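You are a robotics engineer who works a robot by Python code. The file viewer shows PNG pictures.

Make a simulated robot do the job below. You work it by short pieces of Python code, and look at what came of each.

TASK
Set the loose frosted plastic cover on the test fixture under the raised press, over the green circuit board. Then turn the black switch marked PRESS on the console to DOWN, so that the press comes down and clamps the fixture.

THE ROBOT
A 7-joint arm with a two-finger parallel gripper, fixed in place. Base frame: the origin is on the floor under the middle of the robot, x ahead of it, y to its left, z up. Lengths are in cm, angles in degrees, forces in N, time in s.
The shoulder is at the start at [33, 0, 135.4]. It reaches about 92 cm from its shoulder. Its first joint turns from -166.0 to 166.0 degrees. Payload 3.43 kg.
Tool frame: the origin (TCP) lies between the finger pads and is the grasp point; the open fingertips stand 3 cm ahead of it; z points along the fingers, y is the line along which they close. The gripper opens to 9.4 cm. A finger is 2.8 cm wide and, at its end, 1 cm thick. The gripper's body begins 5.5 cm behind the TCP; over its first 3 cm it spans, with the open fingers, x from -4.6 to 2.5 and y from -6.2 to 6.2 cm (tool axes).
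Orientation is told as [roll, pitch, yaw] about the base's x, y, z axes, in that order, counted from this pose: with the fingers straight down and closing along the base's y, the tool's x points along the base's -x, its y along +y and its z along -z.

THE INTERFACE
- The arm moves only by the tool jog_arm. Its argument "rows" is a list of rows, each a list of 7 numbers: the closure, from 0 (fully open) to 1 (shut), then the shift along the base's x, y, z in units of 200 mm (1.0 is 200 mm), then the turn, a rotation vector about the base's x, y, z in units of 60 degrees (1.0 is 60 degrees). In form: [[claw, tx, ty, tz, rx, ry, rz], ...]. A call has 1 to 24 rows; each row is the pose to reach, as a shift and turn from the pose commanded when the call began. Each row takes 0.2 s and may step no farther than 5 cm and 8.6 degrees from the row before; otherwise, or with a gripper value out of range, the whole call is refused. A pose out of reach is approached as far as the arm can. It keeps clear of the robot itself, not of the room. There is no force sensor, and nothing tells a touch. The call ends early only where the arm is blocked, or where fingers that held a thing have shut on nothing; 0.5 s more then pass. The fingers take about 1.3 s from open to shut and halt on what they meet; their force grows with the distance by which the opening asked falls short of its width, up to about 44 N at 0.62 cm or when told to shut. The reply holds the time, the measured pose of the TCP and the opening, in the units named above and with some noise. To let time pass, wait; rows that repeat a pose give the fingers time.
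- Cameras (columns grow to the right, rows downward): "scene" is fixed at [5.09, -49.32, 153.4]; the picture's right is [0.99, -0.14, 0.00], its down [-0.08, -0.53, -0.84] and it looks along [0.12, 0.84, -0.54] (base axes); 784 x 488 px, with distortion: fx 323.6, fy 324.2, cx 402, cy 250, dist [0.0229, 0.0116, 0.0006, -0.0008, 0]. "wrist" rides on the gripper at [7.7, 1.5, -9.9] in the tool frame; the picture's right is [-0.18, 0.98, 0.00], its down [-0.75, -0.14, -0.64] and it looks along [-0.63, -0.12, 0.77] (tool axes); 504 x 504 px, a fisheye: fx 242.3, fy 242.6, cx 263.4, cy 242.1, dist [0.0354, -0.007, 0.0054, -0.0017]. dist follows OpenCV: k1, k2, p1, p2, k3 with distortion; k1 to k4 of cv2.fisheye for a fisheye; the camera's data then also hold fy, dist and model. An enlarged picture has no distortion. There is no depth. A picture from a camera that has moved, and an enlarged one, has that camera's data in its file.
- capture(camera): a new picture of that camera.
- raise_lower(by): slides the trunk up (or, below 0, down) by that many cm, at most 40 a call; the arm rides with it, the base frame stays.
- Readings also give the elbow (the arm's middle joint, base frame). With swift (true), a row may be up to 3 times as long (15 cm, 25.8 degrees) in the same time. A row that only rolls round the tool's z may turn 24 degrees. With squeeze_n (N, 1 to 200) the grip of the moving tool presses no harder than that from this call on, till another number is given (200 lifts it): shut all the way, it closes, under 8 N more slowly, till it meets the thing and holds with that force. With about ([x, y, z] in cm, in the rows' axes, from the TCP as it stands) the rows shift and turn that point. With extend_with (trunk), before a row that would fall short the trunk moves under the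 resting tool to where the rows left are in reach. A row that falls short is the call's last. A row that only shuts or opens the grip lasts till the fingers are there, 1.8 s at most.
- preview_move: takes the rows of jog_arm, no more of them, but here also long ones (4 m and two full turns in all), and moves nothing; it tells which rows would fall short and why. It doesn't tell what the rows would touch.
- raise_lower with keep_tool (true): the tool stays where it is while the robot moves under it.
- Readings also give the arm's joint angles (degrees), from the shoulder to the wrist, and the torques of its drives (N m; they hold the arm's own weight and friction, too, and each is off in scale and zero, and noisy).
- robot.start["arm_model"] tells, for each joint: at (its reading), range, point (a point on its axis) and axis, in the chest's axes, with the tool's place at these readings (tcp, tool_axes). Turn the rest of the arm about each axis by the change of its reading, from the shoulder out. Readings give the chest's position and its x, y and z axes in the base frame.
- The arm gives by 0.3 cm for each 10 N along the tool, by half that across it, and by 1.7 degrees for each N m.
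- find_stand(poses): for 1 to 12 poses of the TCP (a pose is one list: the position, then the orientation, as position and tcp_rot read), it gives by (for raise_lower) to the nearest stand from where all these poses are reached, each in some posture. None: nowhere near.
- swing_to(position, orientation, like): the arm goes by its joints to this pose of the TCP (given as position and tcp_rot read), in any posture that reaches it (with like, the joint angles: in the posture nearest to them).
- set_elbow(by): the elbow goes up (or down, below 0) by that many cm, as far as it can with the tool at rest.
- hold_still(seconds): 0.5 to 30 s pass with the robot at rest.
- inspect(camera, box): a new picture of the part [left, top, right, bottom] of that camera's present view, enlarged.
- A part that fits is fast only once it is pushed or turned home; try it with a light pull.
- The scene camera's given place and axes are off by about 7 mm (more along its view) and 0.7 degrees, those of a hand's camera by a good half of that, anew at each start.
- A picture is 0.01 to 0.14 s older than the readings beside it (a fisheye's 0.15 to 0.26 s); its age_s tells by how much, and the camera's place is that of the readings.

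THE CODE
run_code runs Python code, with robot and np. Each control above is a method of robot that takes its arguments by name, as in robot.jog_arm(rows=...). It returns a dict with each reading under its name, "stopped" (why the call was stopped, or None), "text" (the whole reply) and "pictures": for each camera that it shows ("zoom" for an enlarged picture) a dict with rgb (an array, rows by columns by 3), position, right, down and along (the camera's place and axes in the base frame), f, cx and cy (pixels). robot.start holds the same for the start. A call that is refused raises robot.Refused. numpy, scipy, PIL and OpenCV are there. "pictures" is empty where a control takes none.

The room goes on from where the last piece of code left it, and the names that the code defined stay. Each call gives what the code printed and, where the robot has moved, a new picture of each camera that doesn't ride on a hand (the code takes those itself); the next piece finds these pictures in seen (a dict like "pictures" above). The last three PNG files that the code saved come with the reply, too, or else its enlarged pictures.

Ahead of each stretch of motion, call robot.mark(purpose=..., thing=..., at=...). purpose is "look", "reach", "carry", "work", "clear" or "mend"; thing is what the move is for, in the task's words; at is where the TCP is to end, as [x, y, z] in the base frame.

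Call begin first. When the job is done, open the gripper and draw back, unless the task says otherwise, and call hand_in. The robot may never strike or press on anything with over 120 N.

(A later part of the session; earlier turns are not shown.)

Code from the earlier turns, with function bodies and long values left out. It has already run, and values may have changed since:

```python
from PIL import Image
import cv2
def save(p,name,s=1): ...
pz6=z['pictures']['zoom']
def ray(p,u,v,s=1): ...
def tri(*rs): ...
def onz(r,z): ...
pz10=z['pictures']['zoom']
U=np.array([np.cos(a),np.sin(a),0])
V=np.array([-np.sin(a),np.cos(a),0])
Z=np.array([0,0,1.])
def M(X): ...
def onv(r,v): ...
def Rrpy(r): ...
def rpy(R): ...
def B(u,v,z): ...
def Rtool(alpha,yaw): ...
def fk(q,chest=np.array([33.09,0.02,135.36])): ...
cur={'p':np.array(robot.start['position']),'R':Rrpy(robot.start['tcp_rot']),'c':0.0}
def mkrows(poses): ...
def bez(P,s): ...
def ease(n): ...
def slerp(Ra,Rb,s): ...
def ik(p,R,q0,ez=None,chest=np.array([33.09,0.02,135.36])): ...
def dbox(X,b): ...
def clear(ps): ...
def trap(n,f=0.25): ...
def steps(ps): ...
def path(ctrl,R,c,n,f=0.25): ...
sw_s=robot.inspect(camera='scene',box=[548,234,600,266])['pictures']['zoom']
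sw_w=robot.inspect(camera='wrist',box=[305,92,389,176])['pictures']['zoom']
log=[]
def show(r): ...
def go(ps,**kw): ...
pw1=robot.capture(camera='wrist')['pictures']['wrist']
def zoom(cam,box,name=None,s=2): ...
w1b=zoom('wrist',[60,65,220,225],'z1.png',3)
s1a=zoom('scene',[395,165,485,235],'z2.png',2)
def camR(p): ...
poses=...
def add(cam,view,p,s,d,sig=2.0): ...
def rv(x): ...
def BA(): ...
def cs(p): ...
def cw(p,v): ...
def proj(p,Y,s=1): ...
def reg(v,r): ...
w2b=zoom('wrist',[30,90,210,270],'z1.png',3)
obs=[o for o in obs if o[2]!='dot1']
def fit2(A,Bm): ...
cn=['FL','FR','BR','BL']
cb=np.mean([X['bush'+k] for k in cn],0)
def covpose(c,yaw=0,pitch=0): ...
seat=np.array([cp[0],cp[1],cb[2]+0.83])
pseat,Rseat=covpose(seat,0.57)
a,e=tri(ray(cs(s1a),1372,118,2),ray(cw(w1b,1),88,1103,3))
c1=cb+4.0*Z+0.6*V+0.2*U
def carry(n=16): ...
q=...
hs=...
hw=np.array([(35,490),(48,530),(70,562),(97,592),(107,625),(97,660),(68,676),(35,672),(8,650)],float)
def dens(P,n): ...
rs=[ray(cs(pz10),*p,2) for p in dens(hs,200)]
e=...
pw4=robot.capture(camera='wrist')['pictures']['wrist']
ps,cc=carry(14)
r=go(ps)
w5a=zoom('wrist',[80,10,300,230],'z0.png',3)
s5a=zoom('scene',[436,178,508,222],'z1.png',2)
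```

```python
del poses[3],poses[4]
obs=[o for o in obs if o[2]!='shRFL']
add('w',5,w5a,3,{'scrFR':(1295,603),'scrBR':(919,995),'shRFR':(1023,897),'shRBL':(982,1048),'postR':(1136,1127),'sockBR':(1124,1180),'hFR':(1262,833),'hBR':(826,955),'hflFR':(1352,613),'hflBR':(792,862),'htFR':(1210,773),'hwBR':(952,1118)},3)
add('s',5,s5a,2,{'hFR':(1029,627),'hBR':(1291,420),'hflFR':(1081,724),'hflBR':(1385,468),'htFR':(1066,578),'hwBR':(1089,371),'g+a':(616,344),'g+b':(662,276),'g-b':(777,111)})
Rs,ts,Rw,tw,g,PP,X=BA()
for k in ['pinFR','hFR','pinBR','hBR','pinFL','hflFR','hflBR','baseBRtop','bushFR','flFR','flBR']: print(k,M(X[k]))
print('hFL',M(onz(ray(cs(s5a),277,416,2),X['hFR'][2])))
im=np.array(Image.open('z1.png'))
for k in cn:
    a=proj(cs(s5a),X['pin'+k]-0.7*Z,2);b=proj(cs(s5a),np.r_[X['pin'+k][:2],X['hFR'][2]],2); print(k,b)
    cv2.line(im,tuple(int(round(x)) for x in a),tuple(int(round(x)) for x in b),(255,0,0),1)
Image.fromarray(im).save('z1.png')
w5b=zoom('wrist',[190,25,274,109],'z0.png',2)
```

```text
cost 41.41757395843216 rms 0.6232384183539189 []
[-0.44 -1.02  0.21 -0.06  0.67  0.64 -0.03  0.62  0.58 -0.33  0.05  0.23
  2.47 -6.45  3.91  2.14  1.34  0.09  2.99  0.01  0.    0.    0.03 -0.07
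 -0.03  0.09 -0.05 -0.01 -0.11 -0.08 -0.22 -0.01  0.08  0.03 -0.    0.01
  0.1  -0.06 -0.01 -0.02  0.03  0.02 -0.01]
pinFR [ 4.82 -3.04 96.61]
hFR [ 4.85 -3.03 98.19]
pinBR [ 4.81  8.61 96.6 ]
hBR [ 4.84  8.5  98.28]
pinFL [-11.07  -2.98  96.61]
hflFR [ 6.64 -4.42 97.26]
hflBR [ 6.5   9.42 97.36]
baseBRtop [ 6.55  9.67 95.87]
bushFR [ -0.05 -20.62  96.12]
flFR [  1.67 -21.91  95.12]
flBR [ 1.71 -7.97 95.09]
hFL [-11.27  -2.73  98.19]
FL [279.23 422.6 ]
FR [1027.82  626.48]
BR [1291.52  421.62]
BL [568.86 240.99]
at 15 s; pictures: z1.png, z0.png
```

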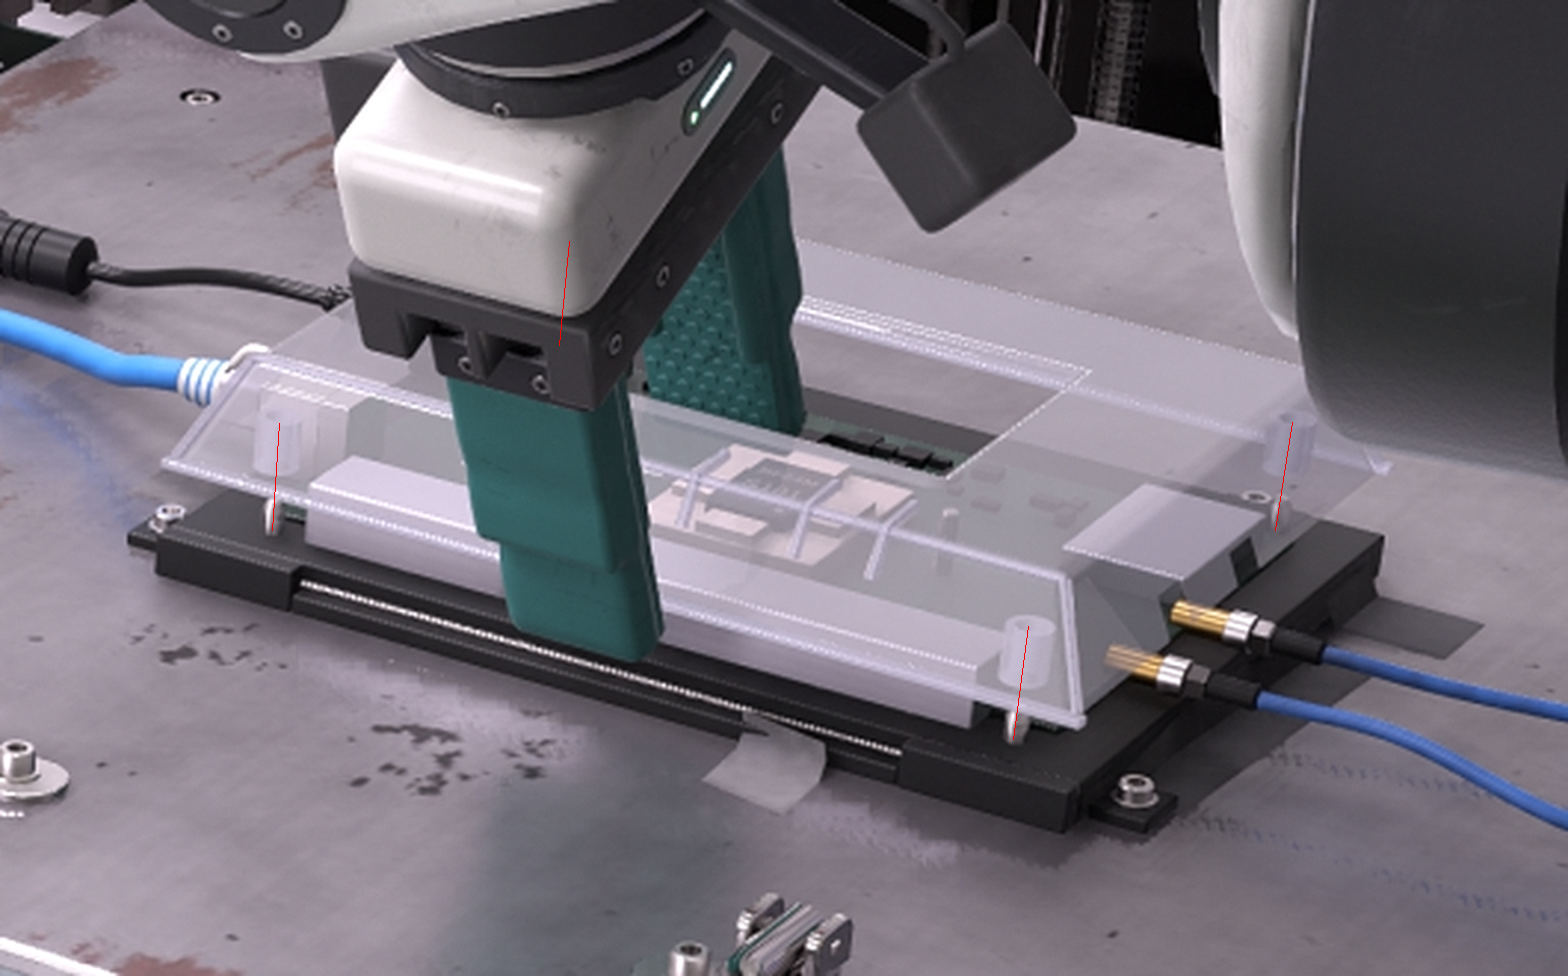

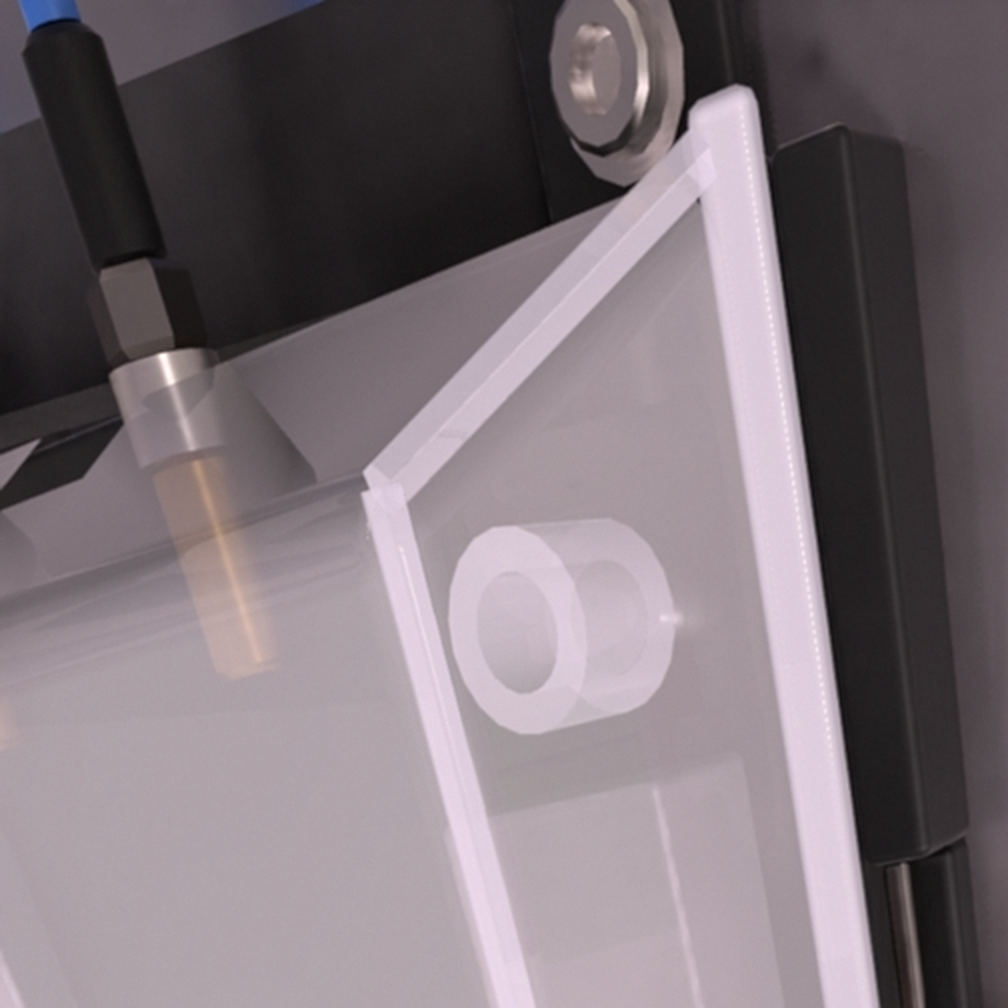

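```python
pseat,Rseat=covpose(seat-0.1*Z,0.65,-0.3)
robot.mark(purpose='carry',thing='frosted plastic cover',at=[float(x) for x in pseat])
r=go(path([pseat],Rseat,1.0,5,0.5)); reg(6,r)
w6a=zoom('wrist',[80,10,300,230],'z0.png',3)
s6a=zoom('scene',[436,178,508,222],'z1.png',2)
w6b=zoom('wrist',[170,130,340,300],'z2.png',2)
```

```text
time_s: 15.7
position: [45.74, 68.87, 99.37]
tcp_rot: [-25.0, 0.2, 134.9]
width: 4.62
joint angles: [-54.9, 78.8, -108.3, 69.0, 58.8, -67.8, 1.8]
joint torques: [0.26, 24.03, 6.36, 1.12, -1.13, -0.06, -0.38]
elbow: [50.76, 31.57, 126.96]
joints allow a turn about the tool's z of: [200.0, -60.0]
trunk travel left (down, up): [-54.9, 6.1]
chest position: [33.17, 0.01, 135.41]
chest axes: [[1.0, 0.0001, -0.0001], [-0.0001, 1.0, -0.0002], [0.0001, 0.0002, 1.0]]
M [-3.27 -3.46 99.37]
err [-0.11  0.06  0.27] [ 0.07 -0.35 -0.25]
at 16 s; pictures: scene, z0.png, z1.png, z2.png
```

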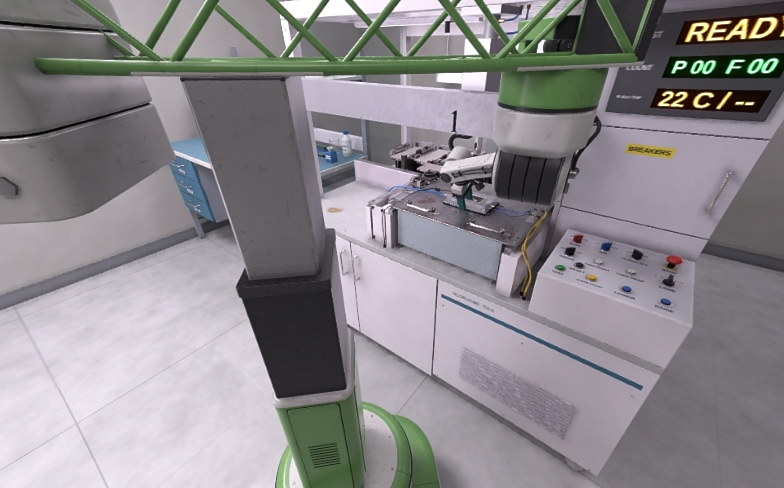

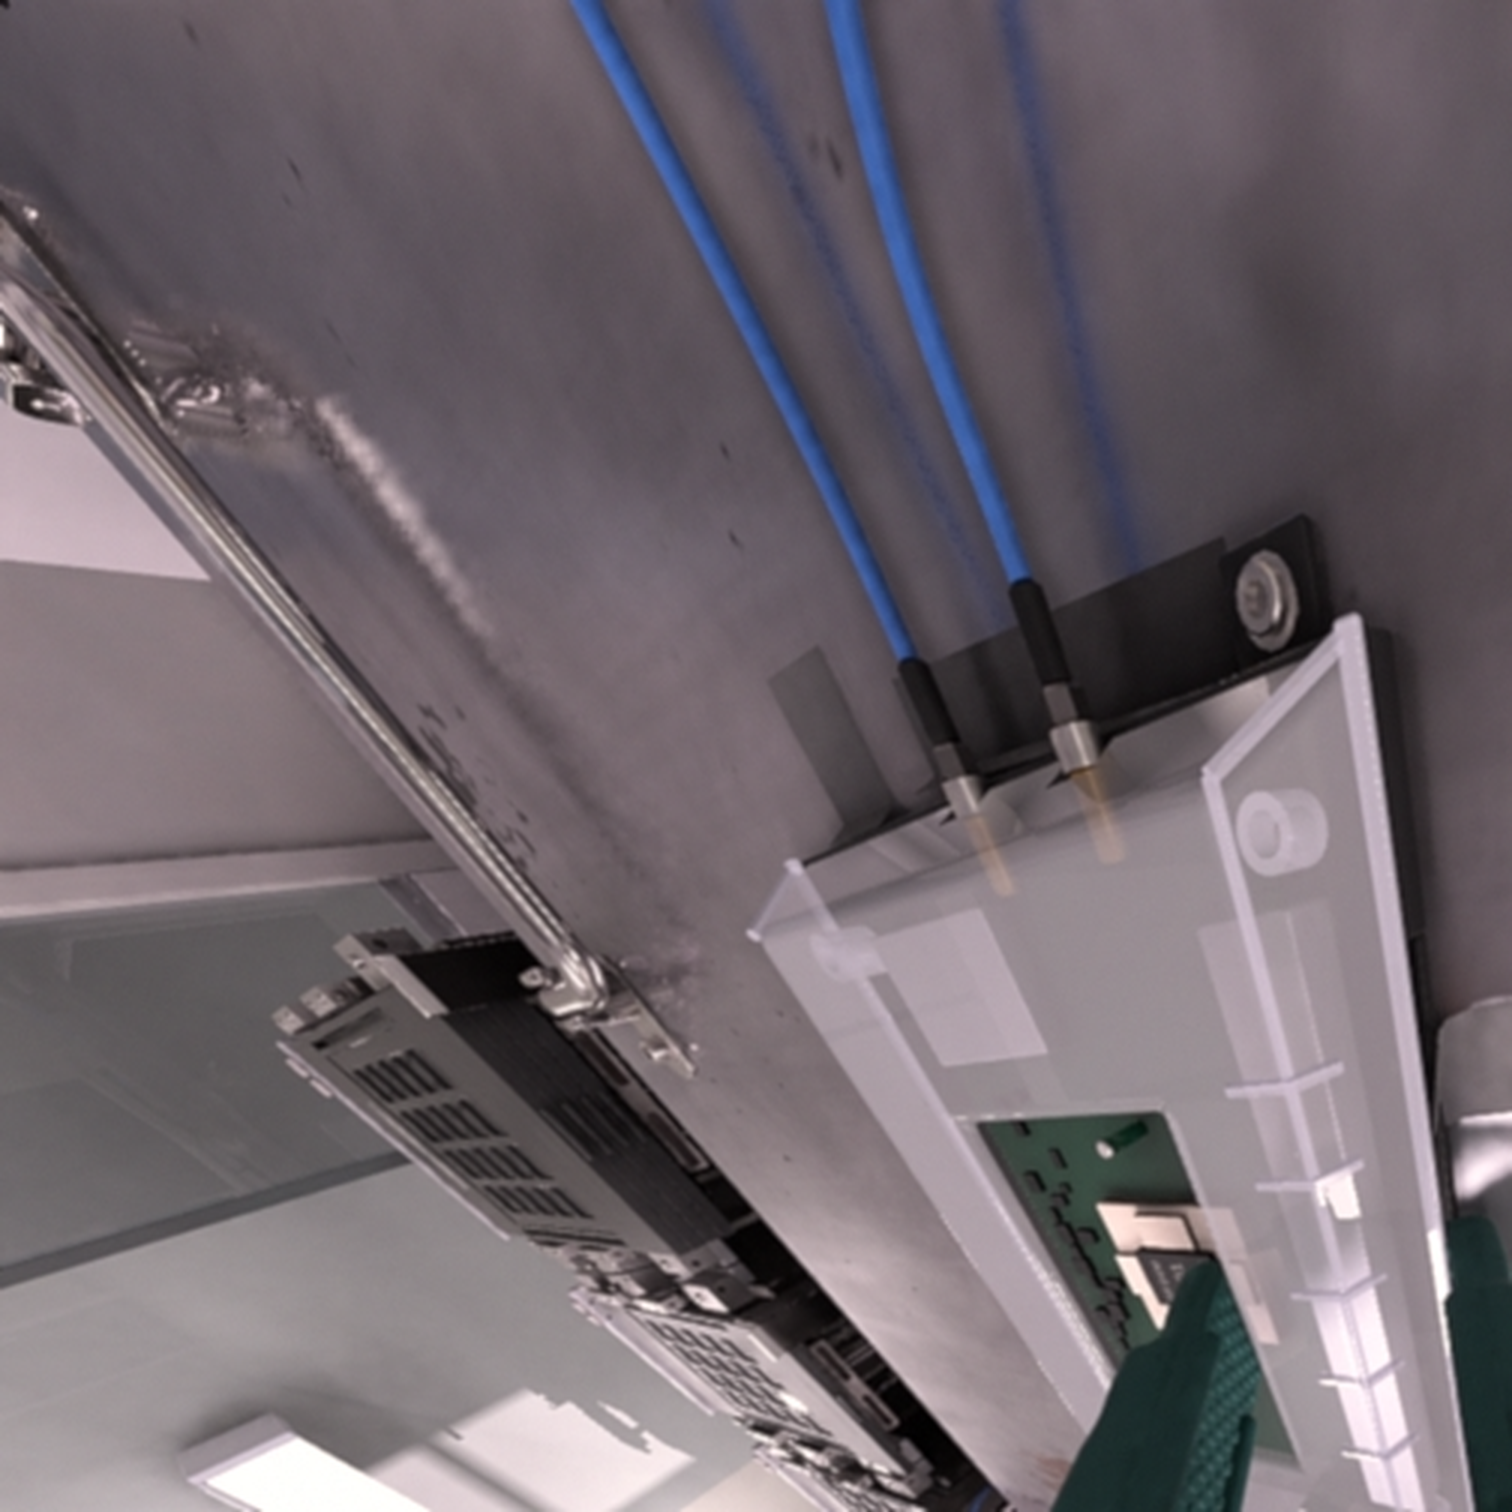

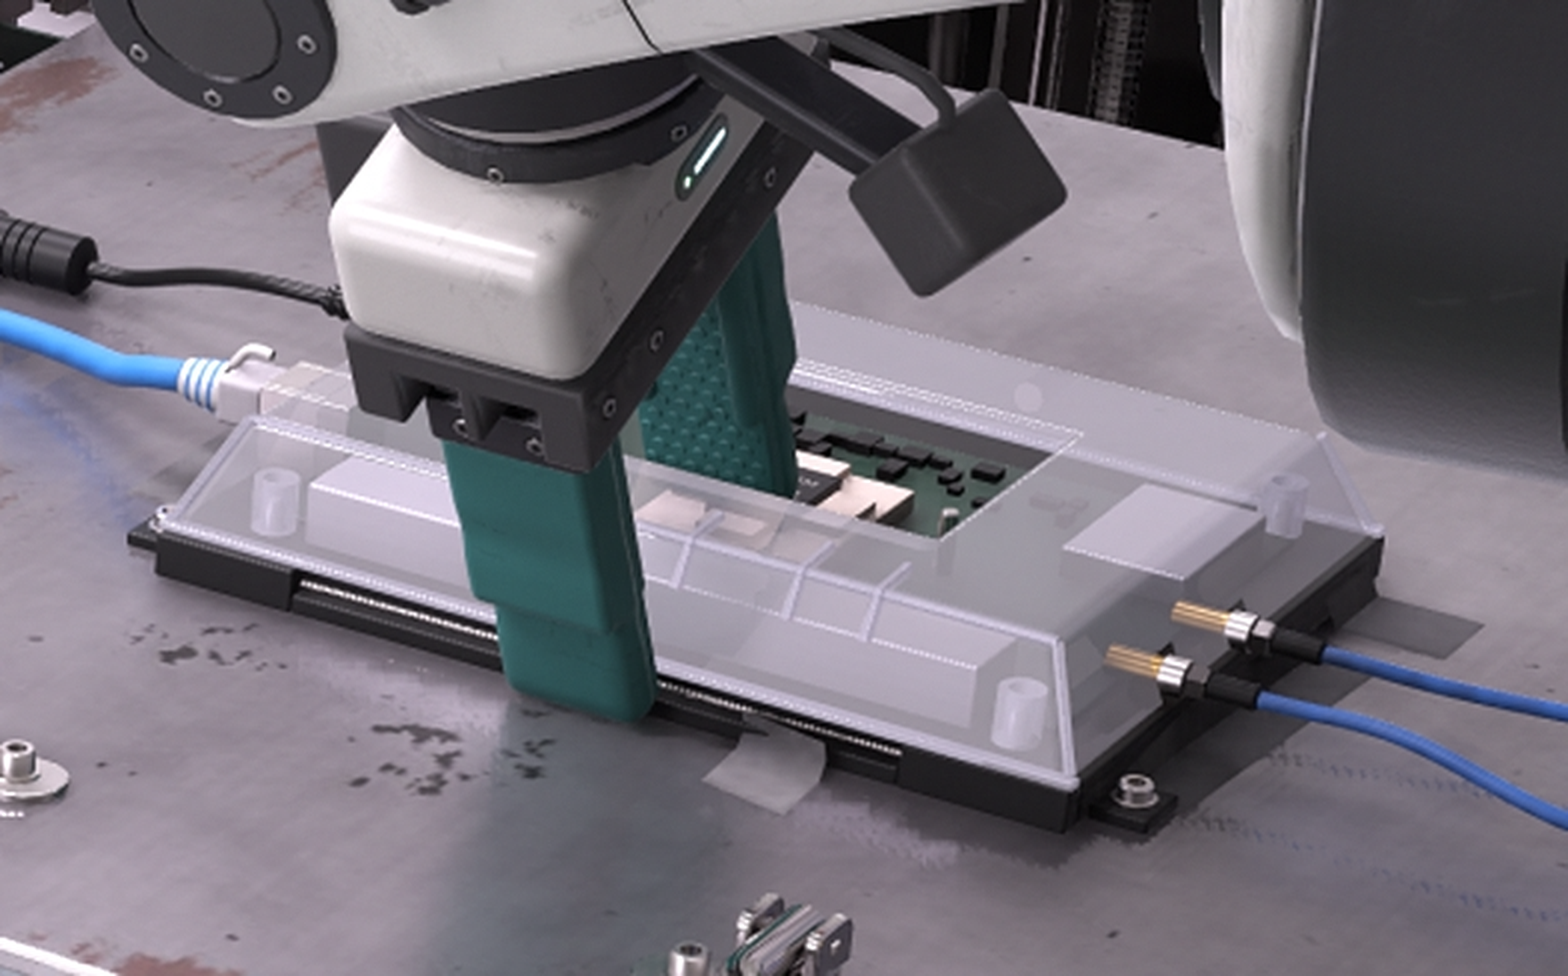

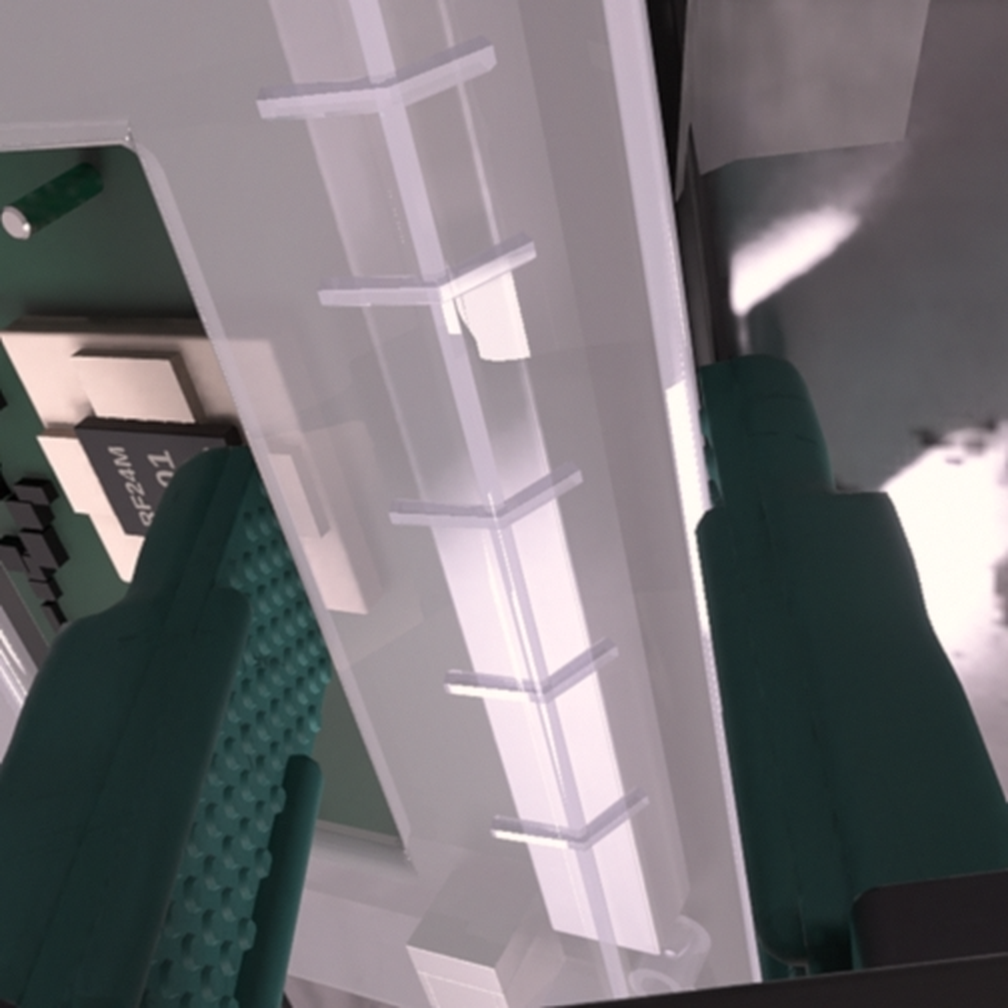

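```python
save(sw_s,'z0.png',2); save(sw_w,'z1.png',2)
```

```text
at 16 s; pictures: z0.png, z1.png
```

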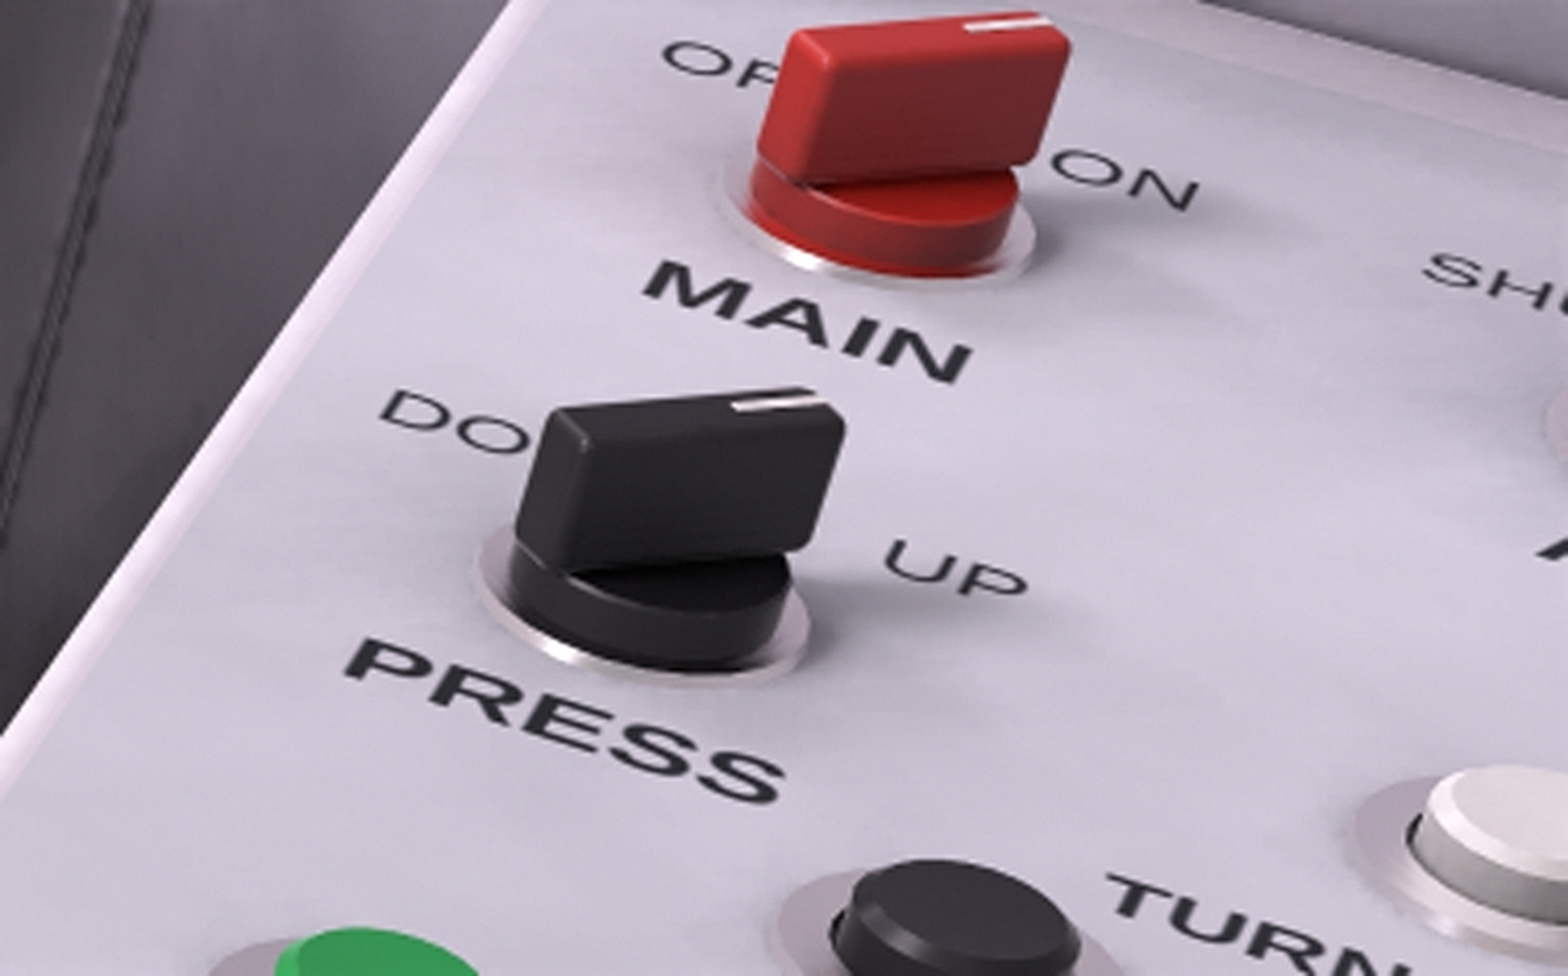

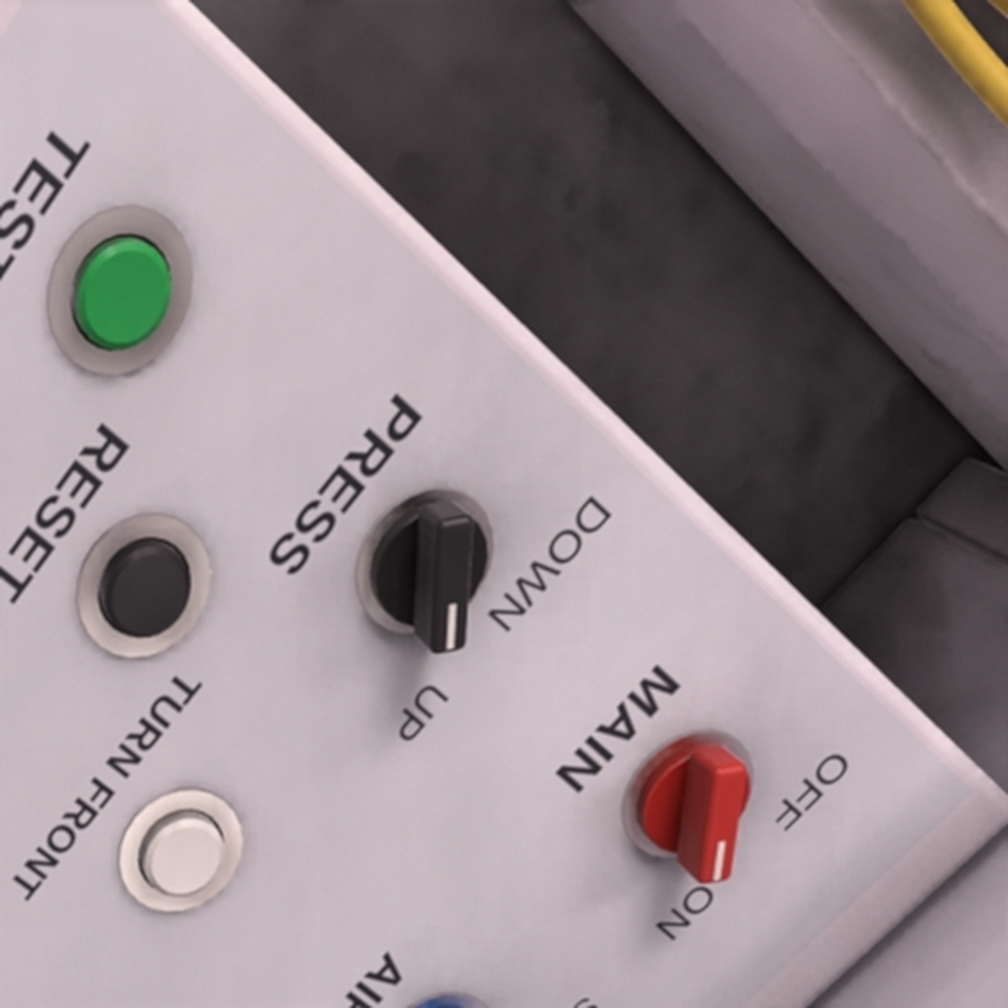

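```python
S={'m0':((733,408),(453,604)),'m1':((826,399),(451,647)),'R0':((966,28),(721,842)),'R1':((1049,20),(717,879)),'UP':((953,571),(422,714)),'D':((412,410),(594,513)),'O':((490,436),(568,541)),'ring':((642,592),(425,562)),'Pr':((565,720),(345,484))}
T={}
for k,(a,b) in S.items():
    T[k],e=tri(ray(cs(sw_s),*a,2),ray(cw(sw_w,0),*b,2)); print(k,T[k],M(T[k]),e)
zp=T['UP'][2]
dn=onz(ray(cw(sw_w,0),549,564,2),zp)
ang=lambda d: np.degrees(np.arctan2(d[1],d[0]))
print(ang(T['m1']-T['m0']),ang(T['UP']-T['ring']),ang(dn-T['ring']),np.linalg.norm(dn-T['ring']),np.linalg.norm(T['UP']-T['ring']))
zt=T['m0'][2]
cs_=[onz(ray(cw(sw_w,0),*p,2),zt) for p in [(439,520),(474,518),(467,650),(433,653)]]; print(np.array(cs_), ang(cs_[2]-cs_[1]),ang(cs_[3]-cs_[0]))
a=onz(ray(cs(sw_s),560,409,2),zt);b=onz(ray(cs(sw_s),800,388,2),zt);print(a,b,ang(b-a))
# height of the disc top
o,d=ray(cs(sw_s),565,574,2); t=(cs_[0][1]-o[1])/d[1]; print(o+t*d)
```

```text
m0 [73.28 34.84 94.51] [40.26 -8.04 94.51] [0.02 0.02]
m1 [74.33 34.82 94.55] [41.01 -7.32 94.55] [0.01 0.01]
R0 [80.74 42.28 94.49] [40.27  2.49 94.49] [0.03 0.03]
R1 [81.78 42.3  94.5 ] [40.99  3.24 94.5 ] [0.02 0.02]
UP [76.78 35.   91.92] [42.63 -5.46 91.92] [0.04 0.04]
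D [72.57 39.03 91.97] [36.8  -5.59 91.97] [0. 0.]
O [73.15 38.43 91.94] [37.63 -5.6  91.94] [0.03 0.03]
ring [72.87 34.82 92.13] [39.99 -8.35 92.13] [0.03 0.03]
Pr [70.71 32.76 92.  ] [ 39.92 -11.33  92.  ] [0.02 0.02]
-1.0662603252539478 2.6132763409800743 77.16580644425898 3.290876038166034 3.9216552365042774
[[71.28 34.38 94.51]
 [71.4  35.22 94.51]
 [74.48 35.24 94.51]
 [74.4  34.4  94.51]] 0.4566673162304712 0.3329970570520709
[71.38 35.12 94.51] [74.23 35.13 94.51] 0.342621287843818
[71.48 34.38 92.79]
at 16 s; pictures: none, as the robot has not moved
```

```python
SW=np.array([72.87,34.82,96.2])
co=1-5.35/9.4
zt_=Rseat[:,2]
pout=pseat+3.0*Z-6.0*V+1.0*U
Rout=rv(U*4)@Rseat
robot.mark(purpose='clear',thing='frosted plastic cover',at=[float(x) for x in pout])
cur_c=cur['c']; cur['c']=co
ps=[(pseat+0.08*Z,Rseat,co)]*1
pp_=path([pseat-2.6*zt_,pseat-2.6*zt_-1*V,pout],Rout,co,7,0.45)
cur['c']=cur_c
q=np.array(log[-1]['joint angles'])
for (p,R,_) in pp_:
    q,_=ik(p,R,q,127); _,_,pts,axs=fk(q); ax=axs[5]; e1=np.cross(ax,R[:,2])
    ring=[pts[5]+k*ax+4.2*(np.cos(t)*e1+np.sin(t)*R[:,2]) for k in(-3,0,4.6) for t in np.linspace(0,6.28,36)]
    body=[p+R@np.array([x,-5.7,z]) for x in(-3,0,2.5) for z in np.linspace(-5.5,-11.5,8)]
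    print('inner tip',M(p+R@np.array([0,-2.7,3])),'beam',round(min(dbox(x,([-85,-13,127],[21,-7,141])) for x in ring),1),'head',round(min(dbox(x,([-7.5,-0.3,109.8],[1.2,6,160])) for x in body),1))
r=go([(pseat,Rseat,co)]+pp_); reg(7,r)
w7a=zoom('wrist',[50,40,300,290],'z0.png',3)
s7a=zoom('scene',[436,178,508,222],'z1.png',2)
```

```text
inner tip [-3.16  0.13 97.85] beam 3.2 head 1.6
inner tip [-3.15 -0.41 98.76] beam 2.4 head 1.9
inner tip [-3.05 -1.5  99.7 ] beam 1.6 head 2.5
inner tip [ -2.8   -2.91 100.19] beam 1.5 head 3.9
inner tip [ -2.49  -4.28 100.49] beam 2.5 head 5.3
inner tip [ -2.25  -5.26 100.69] beam 3.3 head 6.4
inner tip [ -2.16  -5.61 100.76] beam 3.6 head 6.8
time_s: 18.1
position: [42.41, 63.84, 102.16]
tcp_rot: [-28.6, 0.0, 135.2]
width: 5.34
joint angles: [-48.5, 81.7, -109.8, 90.2, 51.8, -75.9, 15.1]
joint torques: [-0.42, 22.88, 8.02, 0.87, -1.48, 0.0, -0.13]
elbow: [54.65, 29.81, 128.95]
joints allow a turn about the tool's z of: [210.0, -10.0]
trunk travel left (down, up): [-54.9, 6.1]
chest position: [33.05, -0.12, 135.34]
chest axes: [[1.0, 0.0, -0.0001], [0.0, 1.0, -0.0002], [0.0001, 0.0002, 1.0]]
M [ -2.07  -9.37 102.16]
err [ 0.09 -0.02  0.06] [-0.06  0.08  0.05]
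at 18 s; pictures: scene, z0.png, z1.png
```

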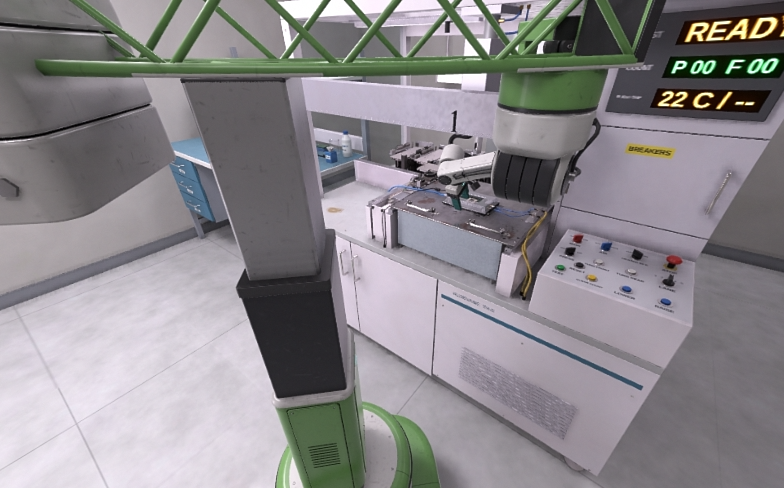

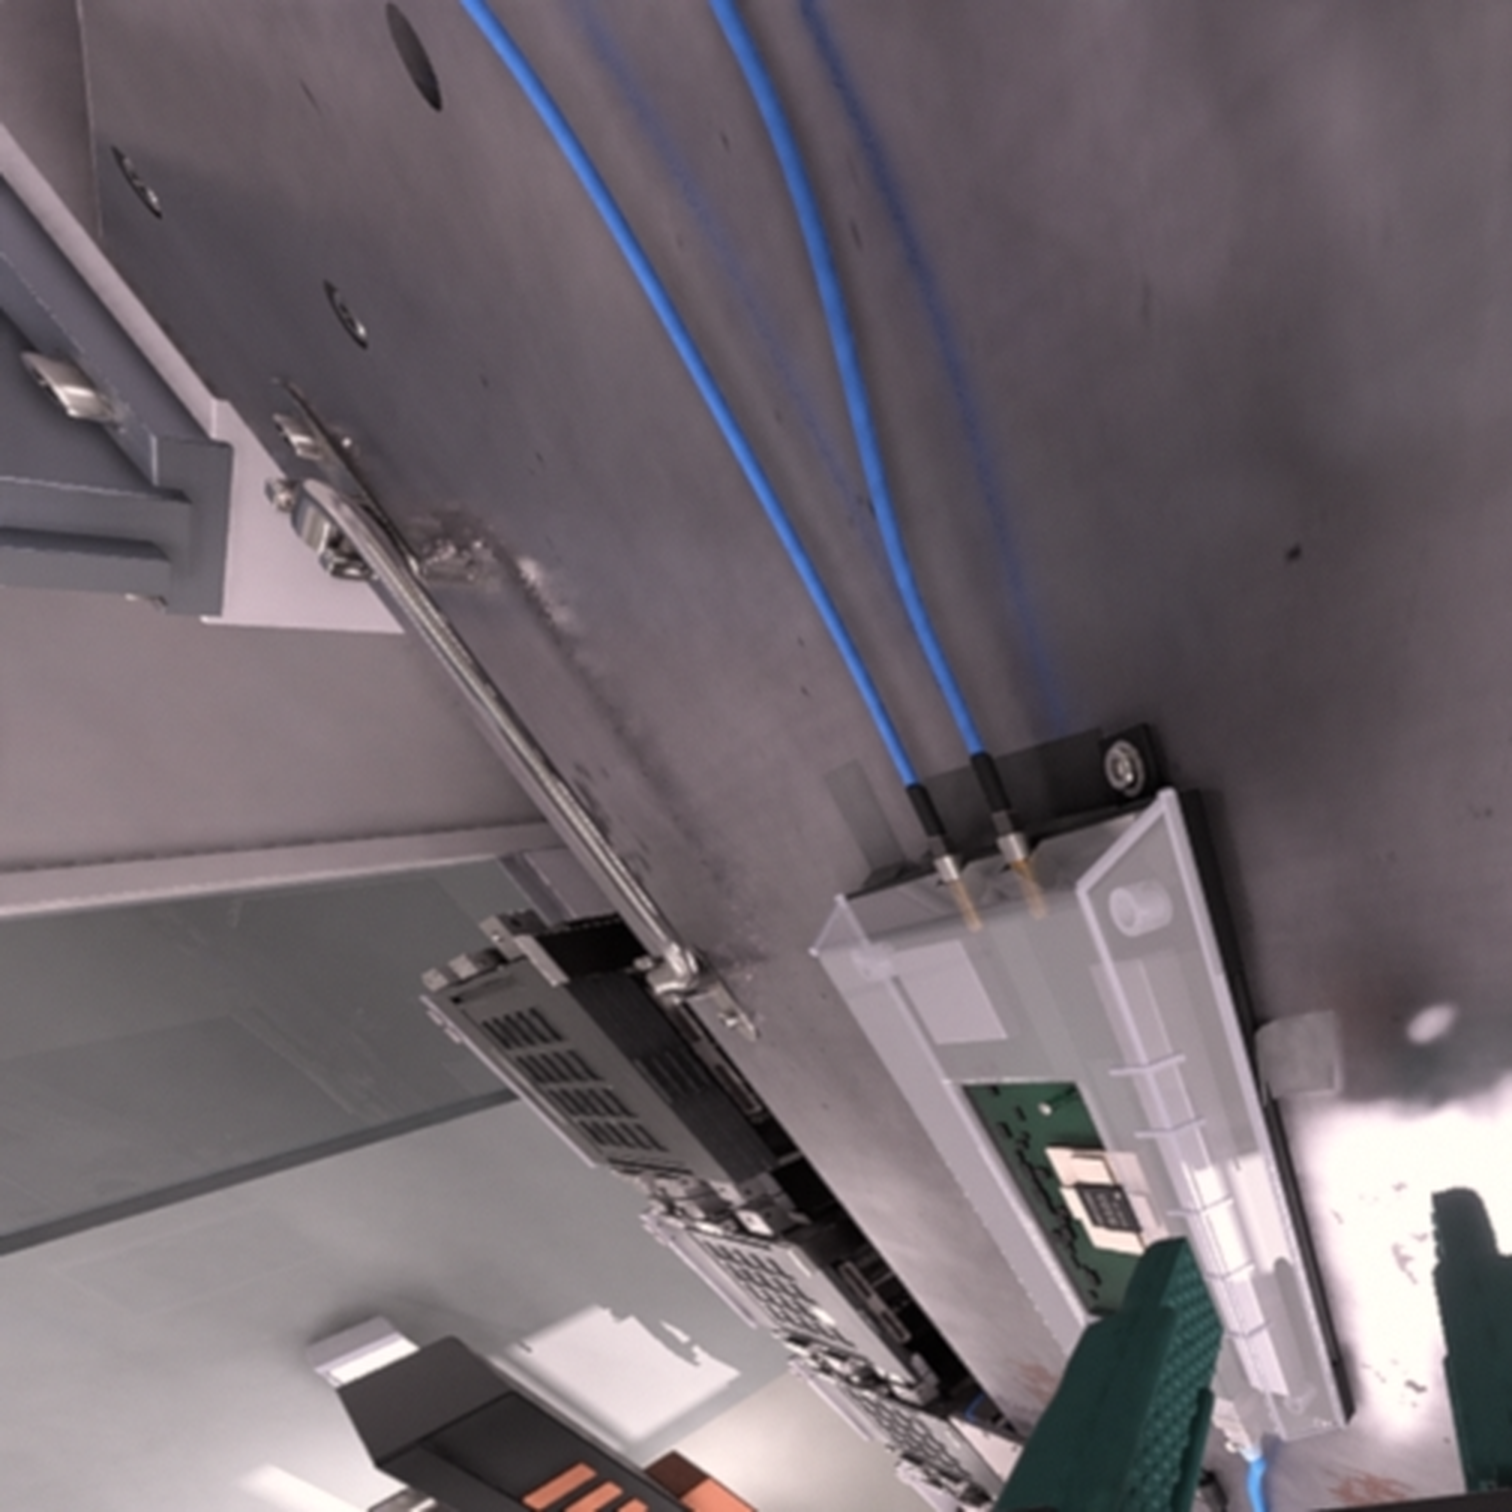

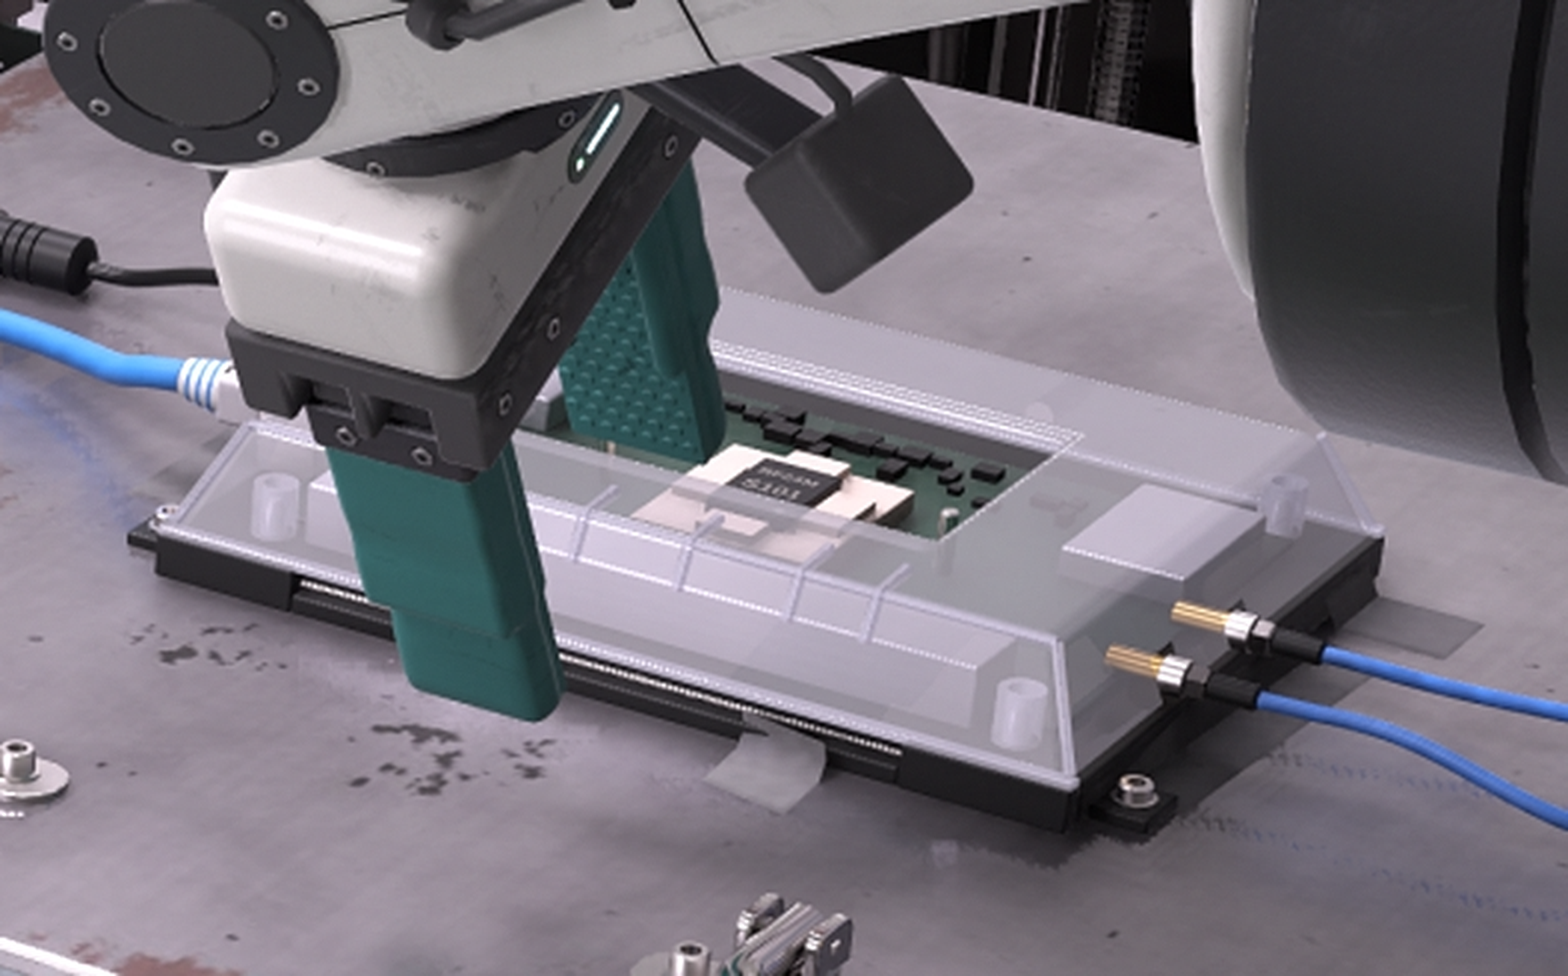

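```python
for k,uv in {'FL':(276,481),'FR':(1023,687),'BR':(1285,484)}.items():
    print(k,M(onz(ray(cs(s7a),*uv,2),96.9))-M(X['pin'+k]))
print(M(tri(ray(cs(s7a),1023,687,2),ray(cw(w7a,7),1127,911,3))[0]),M(tri(ray(cs(s7a),1134,783,2),ray(cw(w7a,7),1118,766,3))[0]),M(X['scrFR']))
boxes={'beam':([-85,-13,127],[21,-7,141]),'cab':([25,7,80],[90,60,175]),'head':([-7.5,-0.3,109],[1.5,7,160]),'loop':([-15,-3.6,115],[0,2,128])}
csw=1-3.4/9.4
def Rty(al,yaw): return rv(U*al)@Rrpy([0,0,yaw])
sm=lambda x:(lambda t:t*t*(3-2*t))(np.clip(x,0,1))
preS=SW+3.0*Z
def travel(ctrl,n=22):
    P=path(ctrl,cur['R'],csw,n); out=[]
    for (p,_,c),s in zip(P,trap(n)):
        out.append((p,Rty(28.7*(1-sm((s-0.15)/0.8)),135.15+(0.3-135.15)*s),c))
    return out
ps=travel([B(4,-17,105),B(39,-14,111),preS])
print(robot.preview_move(rows=mkrows(ps+[(SW,Rty(0,0.3),csw),(SW,Rty(0,90),csw)]))['text'],steps(ps),clear(ps))
q=np.array(log[-1]['joint angles'])
for (p,R,_) in ps:
    q,_=ik(p,R,q,129); _,_,pts,axs=fk(q); ax=axs[5]; e1=np.cross(ax,R[:,2])
    ring=[pts[5]+k*ax+4.2*(np.cos(t)*e1+np.sin(t)*R[:,2]) for k in(-3,0,4.6) for t in np.linspace(0,6.28,36)]
    print('tip',M(p+3*R[:,2]),'beam',round(min(dbox(x,boxes['beam']) for x in ring),1),q.round())
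```

```text
FL [-0.05  0.12  0.29]
FR [-0.    0.17  0.29]
BR [ 0.07 -0.02  0.3 ]
[ 5.01 -3.31 97.13] [ 7.35 -3.15 95.8 ] [ 7.24 -2.88 95.65]
every row is in reach (np.float64(2.630578445390482), np.float64(8.048238958897358)) {'beam': np.float64(0.0), 'cab': np.float64(8.2), 'head': np.float64(6.3), 'loop': np.float64(4.2)}
tip [-1.91 -8.25 99.57] beam 3.7 [ -48.   82. -110.   91.   52.  -76.   17.]
tip [-1.13 -8.95 99.88] beam 4.0 [ -47.   82. -110.   94.   51.  -77.   21.]
tip [  0.27  -9.83 100.34] beam 4.4 [ -44.   82. -110.   98.   50.  -79.   27.]
tip [  2.25 -10.67 100.88] beam 4.8 [ -41.   82. -110.  103.   49.  -81.   34.]
tip [  4.61 -11.35 101.43] beam 5.1 [ -37.   82. -110.  108.   48.  -82.   41.]
tip [  7.14 -11.88 101.93] beam 5.1 [ -33.   82. -109.  112.   47.  -83.   48.]
tip [  9.71 -12.28 102.34] beam 4.9 [ -28.   82. -109.  116.   48.  -84.   54.]
tip [ 12.31 -12.58 102.68] beam 4.4 [ -24.   82. -108.  119.   49.  -84.   59.]
tip [ 14.92 -12.79 102.94] beam 3.7 [ -20.   82. -107.  121.   52.  -84.   64.]
tip [ 17.54 -12.93 103.14] beam 2.9 [ -16.   82. -106.  122.   54.  -84.   68.]
tip [ 20.16 -13.   103.26] beam 2.7 [ -12.   82. -104.  123.   58.  -84.   71.]
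tip [ 22.78 -12.99 103.3 ] beam 1.2 [  -8.   81. -103.  123.   61.  -84.   75.]
tip [ 25.4  -12.9  103.25] beam 0.6 [  -5.   81. -102.  122.   65.  -84.   78.]
tip [ 28.01 -12.72 103.09] beam 3.6 [  -2.   81. -101.  121.   69.  -84.   80.]
tip [ 30.59 -12.42 102.77] beam 5.6 [   0.   81. -100.  119.   72.  -84.   83.]
tip [ 33.11 -11.98 102.25] beam 7.5 [   2.   81. -100.  117.   74.  -84.   86.]
tip [ 35.51 -11.38 101.45] beam 9.6 [   4.   81. -101.  114.   76.  -83.   89.]
tip [ 37.58 -10.6  100.29] beam 11.8 [   5.   81. -102.  111.   77.  -82.   92.]
tip [39.02 -9.74 98.86] beam 13.5 [   5.   81. -104.  107.   78.  -80.   96.]
tip [39.72 -8.99 97.49] beam 14.5 [   4.   82. -106.  105.   78.  -77.   99.]
tip [39.95 -8.51 96.54] beam 15.0 [   3.   82. -107.  103.   78.  -76.  101.]
tip [39.99 -8.35 96.2 ] beam 15.2 [   3.   82. -107.  102.   78.  -75.  102.]
at 18 s; pictures: scene
```

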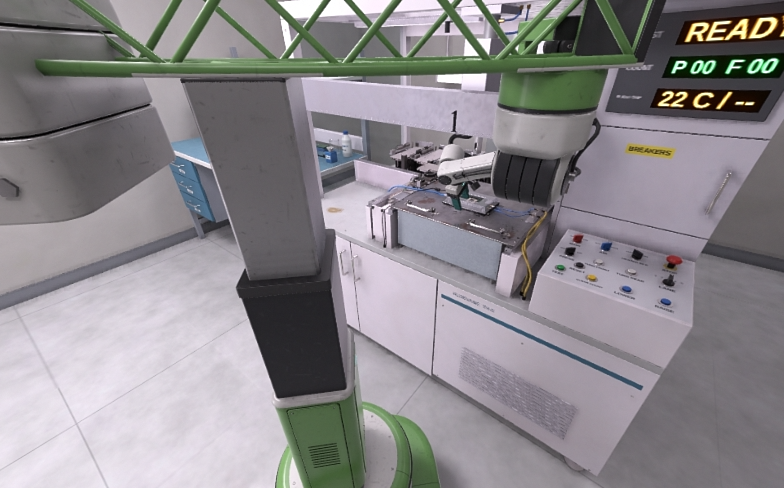

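```python
def travel(ctrl,n=23):
    P=path(ctrl,cur['R'],csw,n); out=[]
    for (p,_,c),s in zip(P,trap(n)):
        out.append((p,Rty(28.7*(1-sm((s-0.35)/0.65)),135.15+(0.3-135.15)*s),c))
    return out
ps=travel([B(4,-17,105),B(39,-17,110),preS])
print(robot.preview_move(rows=mkrows(ps+[(SW,Rty(0,90),csw)]))['text'],steps(ps),clear(ps))
q=np.array(log[-1]['joint angles'])
for (p,R,_) in ps:
    q,_=ik(p,R,q,129); _,_,pts,axs=fk(q); ax=axs[5]; e1=np.cross(ax,R[:,2])
    ring=[pts[5]+k*ax+4.2*(np.cos(t)*e1+np.sin(t)*R[:,2]) for k in(-10,-7,-3,0,4.6) for t in np.linspace(0,6.28,36)]
    print('tip',M(p+3*R[:,2]),'beam',round(min(dbox(x,boxes['beam']) for x in ring),1),q.round(),M(pts[5]-10*ax))
```

```text
every row is in reach (np.float64(2.5401984652729728), np.float64(7.964086519846688)) {'beam': np.float64(3.4), 'cab': np.float64(8.2), 'head': np.float64(6.3), 'loop': np.float64(4.2)}
tip [-1.93 -8.23 99.56] beam 3.7 [ -48.   82. -110.   91.   52.  -76.   17.] [  0.84 -27.96 115.56]
tip [-1.22 -8.9  99.84] beam 4.0 [ -47.   82. -110.   94.   51.  -77.   21.] [  1.68 -28.59 115.85]
tip [  0.05  -9.78 100.25] beam 4.4 [ -45.   82. -110.   98.   50.  -79.   26.] [  3.13 -29.42 116.29]
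tip [  1.86 -10.67 100.73] beam 4.9 [ -41.   82. -110.  102.   49.  -80.   33.] [  5.09 -30.27 116.8 ]
tip [  4.06 -11.48 101.23] beam 5.3 [ -38.   82. -110.  107.   48.  -82.   40.] [  7.39 -31.04 117.31]
tip [  6.46 -12.13 101.68] beam 5.7 [ -34.   82. -110.  112.   47.  -83.   48.] [  9.83 -31.68 117.77]
tip [  8.92 -12.63 102.08] beam 6.0 [ -30.   82. -110.  116.   46.  -84.   55.] [ 12.25 -32.2  118.16]
tip [ 11.41 -13.01 102.42] beam 6.2 [ -26.   82. -111.  120.   45.  -85.   61.] [ 14.64 -32.6  118.48]
tip [ 13.92 -13.28 102.7 ] beam 6.4 [ -22.   82. -111.  123.   44.  -85.   67.] [ 16.98 -32.91 118.76]
tip [ 16.44 -13.5  102.9 ] beam 6.2 [ -18.   82. -111.  125.   44.  -84.   72.] [ 19.18 -32.96 119.21]
tip [ 18.98 -13.66 103.02] beam 5.8 [ -13.   82. -111.  127.   45.  -84.   77.] [ 21.22 -32.72 119.87]
tip [ 21.52 -13.76 103.05] beam 6.0 [  -9.   82. -110.  128.   48.  -83.   80.] [ 23.11 -32.19 120.66]
tip [ 24.05 -13.8  103.  ] beam 4.9 [  -5.   82. -108.  129.   51.  -82.   83.] [ 24.88 -31.37 121.52]
tip [ 26.58 -13.75 102.85] beam 3.5 [  -2.   82. -107.  128.   56.  -82.   85.] [ 26.54 -30.24 122.36]
tip [ 29.09 -13.6  102.59] beam 4.6 [   1.   82. -105.  127.   60.  -81.   87.] [ 28.13 -28.82 123.08]
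tip [ 31.56 -13.31 102.19] beam 7.3 [   3.   81. -104.  124.   65.  -81.   89.] [ 29.67 -27.13 123.59]
tip [ 33.96 -12.84 101.61] beam 9.2 [   5.   81. -103.  121.   69.  -81.   90.] [ 31.15 -25.21 123.78]
tip [ 36.19 -12.13 100.77] beam 10.7 [   6.   81. -103.  117.   72.  -81.   92.] [ 32.54 -23.11 123.54]
tip [ 38.02 -11.18  99.65] beam 11.3 [   6.   81. -104.  113.   75.  -80.   95.] [ 33.65 -21.   122.82]
tip [ 39.21 -10.12  98.38] beam 11.4 [   5.   82. -105.  109.   76.  -78.   97.] [ 34.32 -19.15 121.77]
tip [39.77 -9.19 97.24] beam 11.6 [   4.   82. -106.  105.   77.  -77.  100.] [ 34.57 -17.8  120.72]
tip [39.95 -8.57 96.47] beam 11.8 [   3.   82. -107.  103.   78.  -75.  101.] [ 34.6  -17.02 119.97]
tip [39.99 -8.35 96.2 ] beam 11.9 [   3.   82. -107.  102.   78.  -75.  102.] [ 34.59 -16.77 119.7 ]
at 18 s; pictures: scene
```

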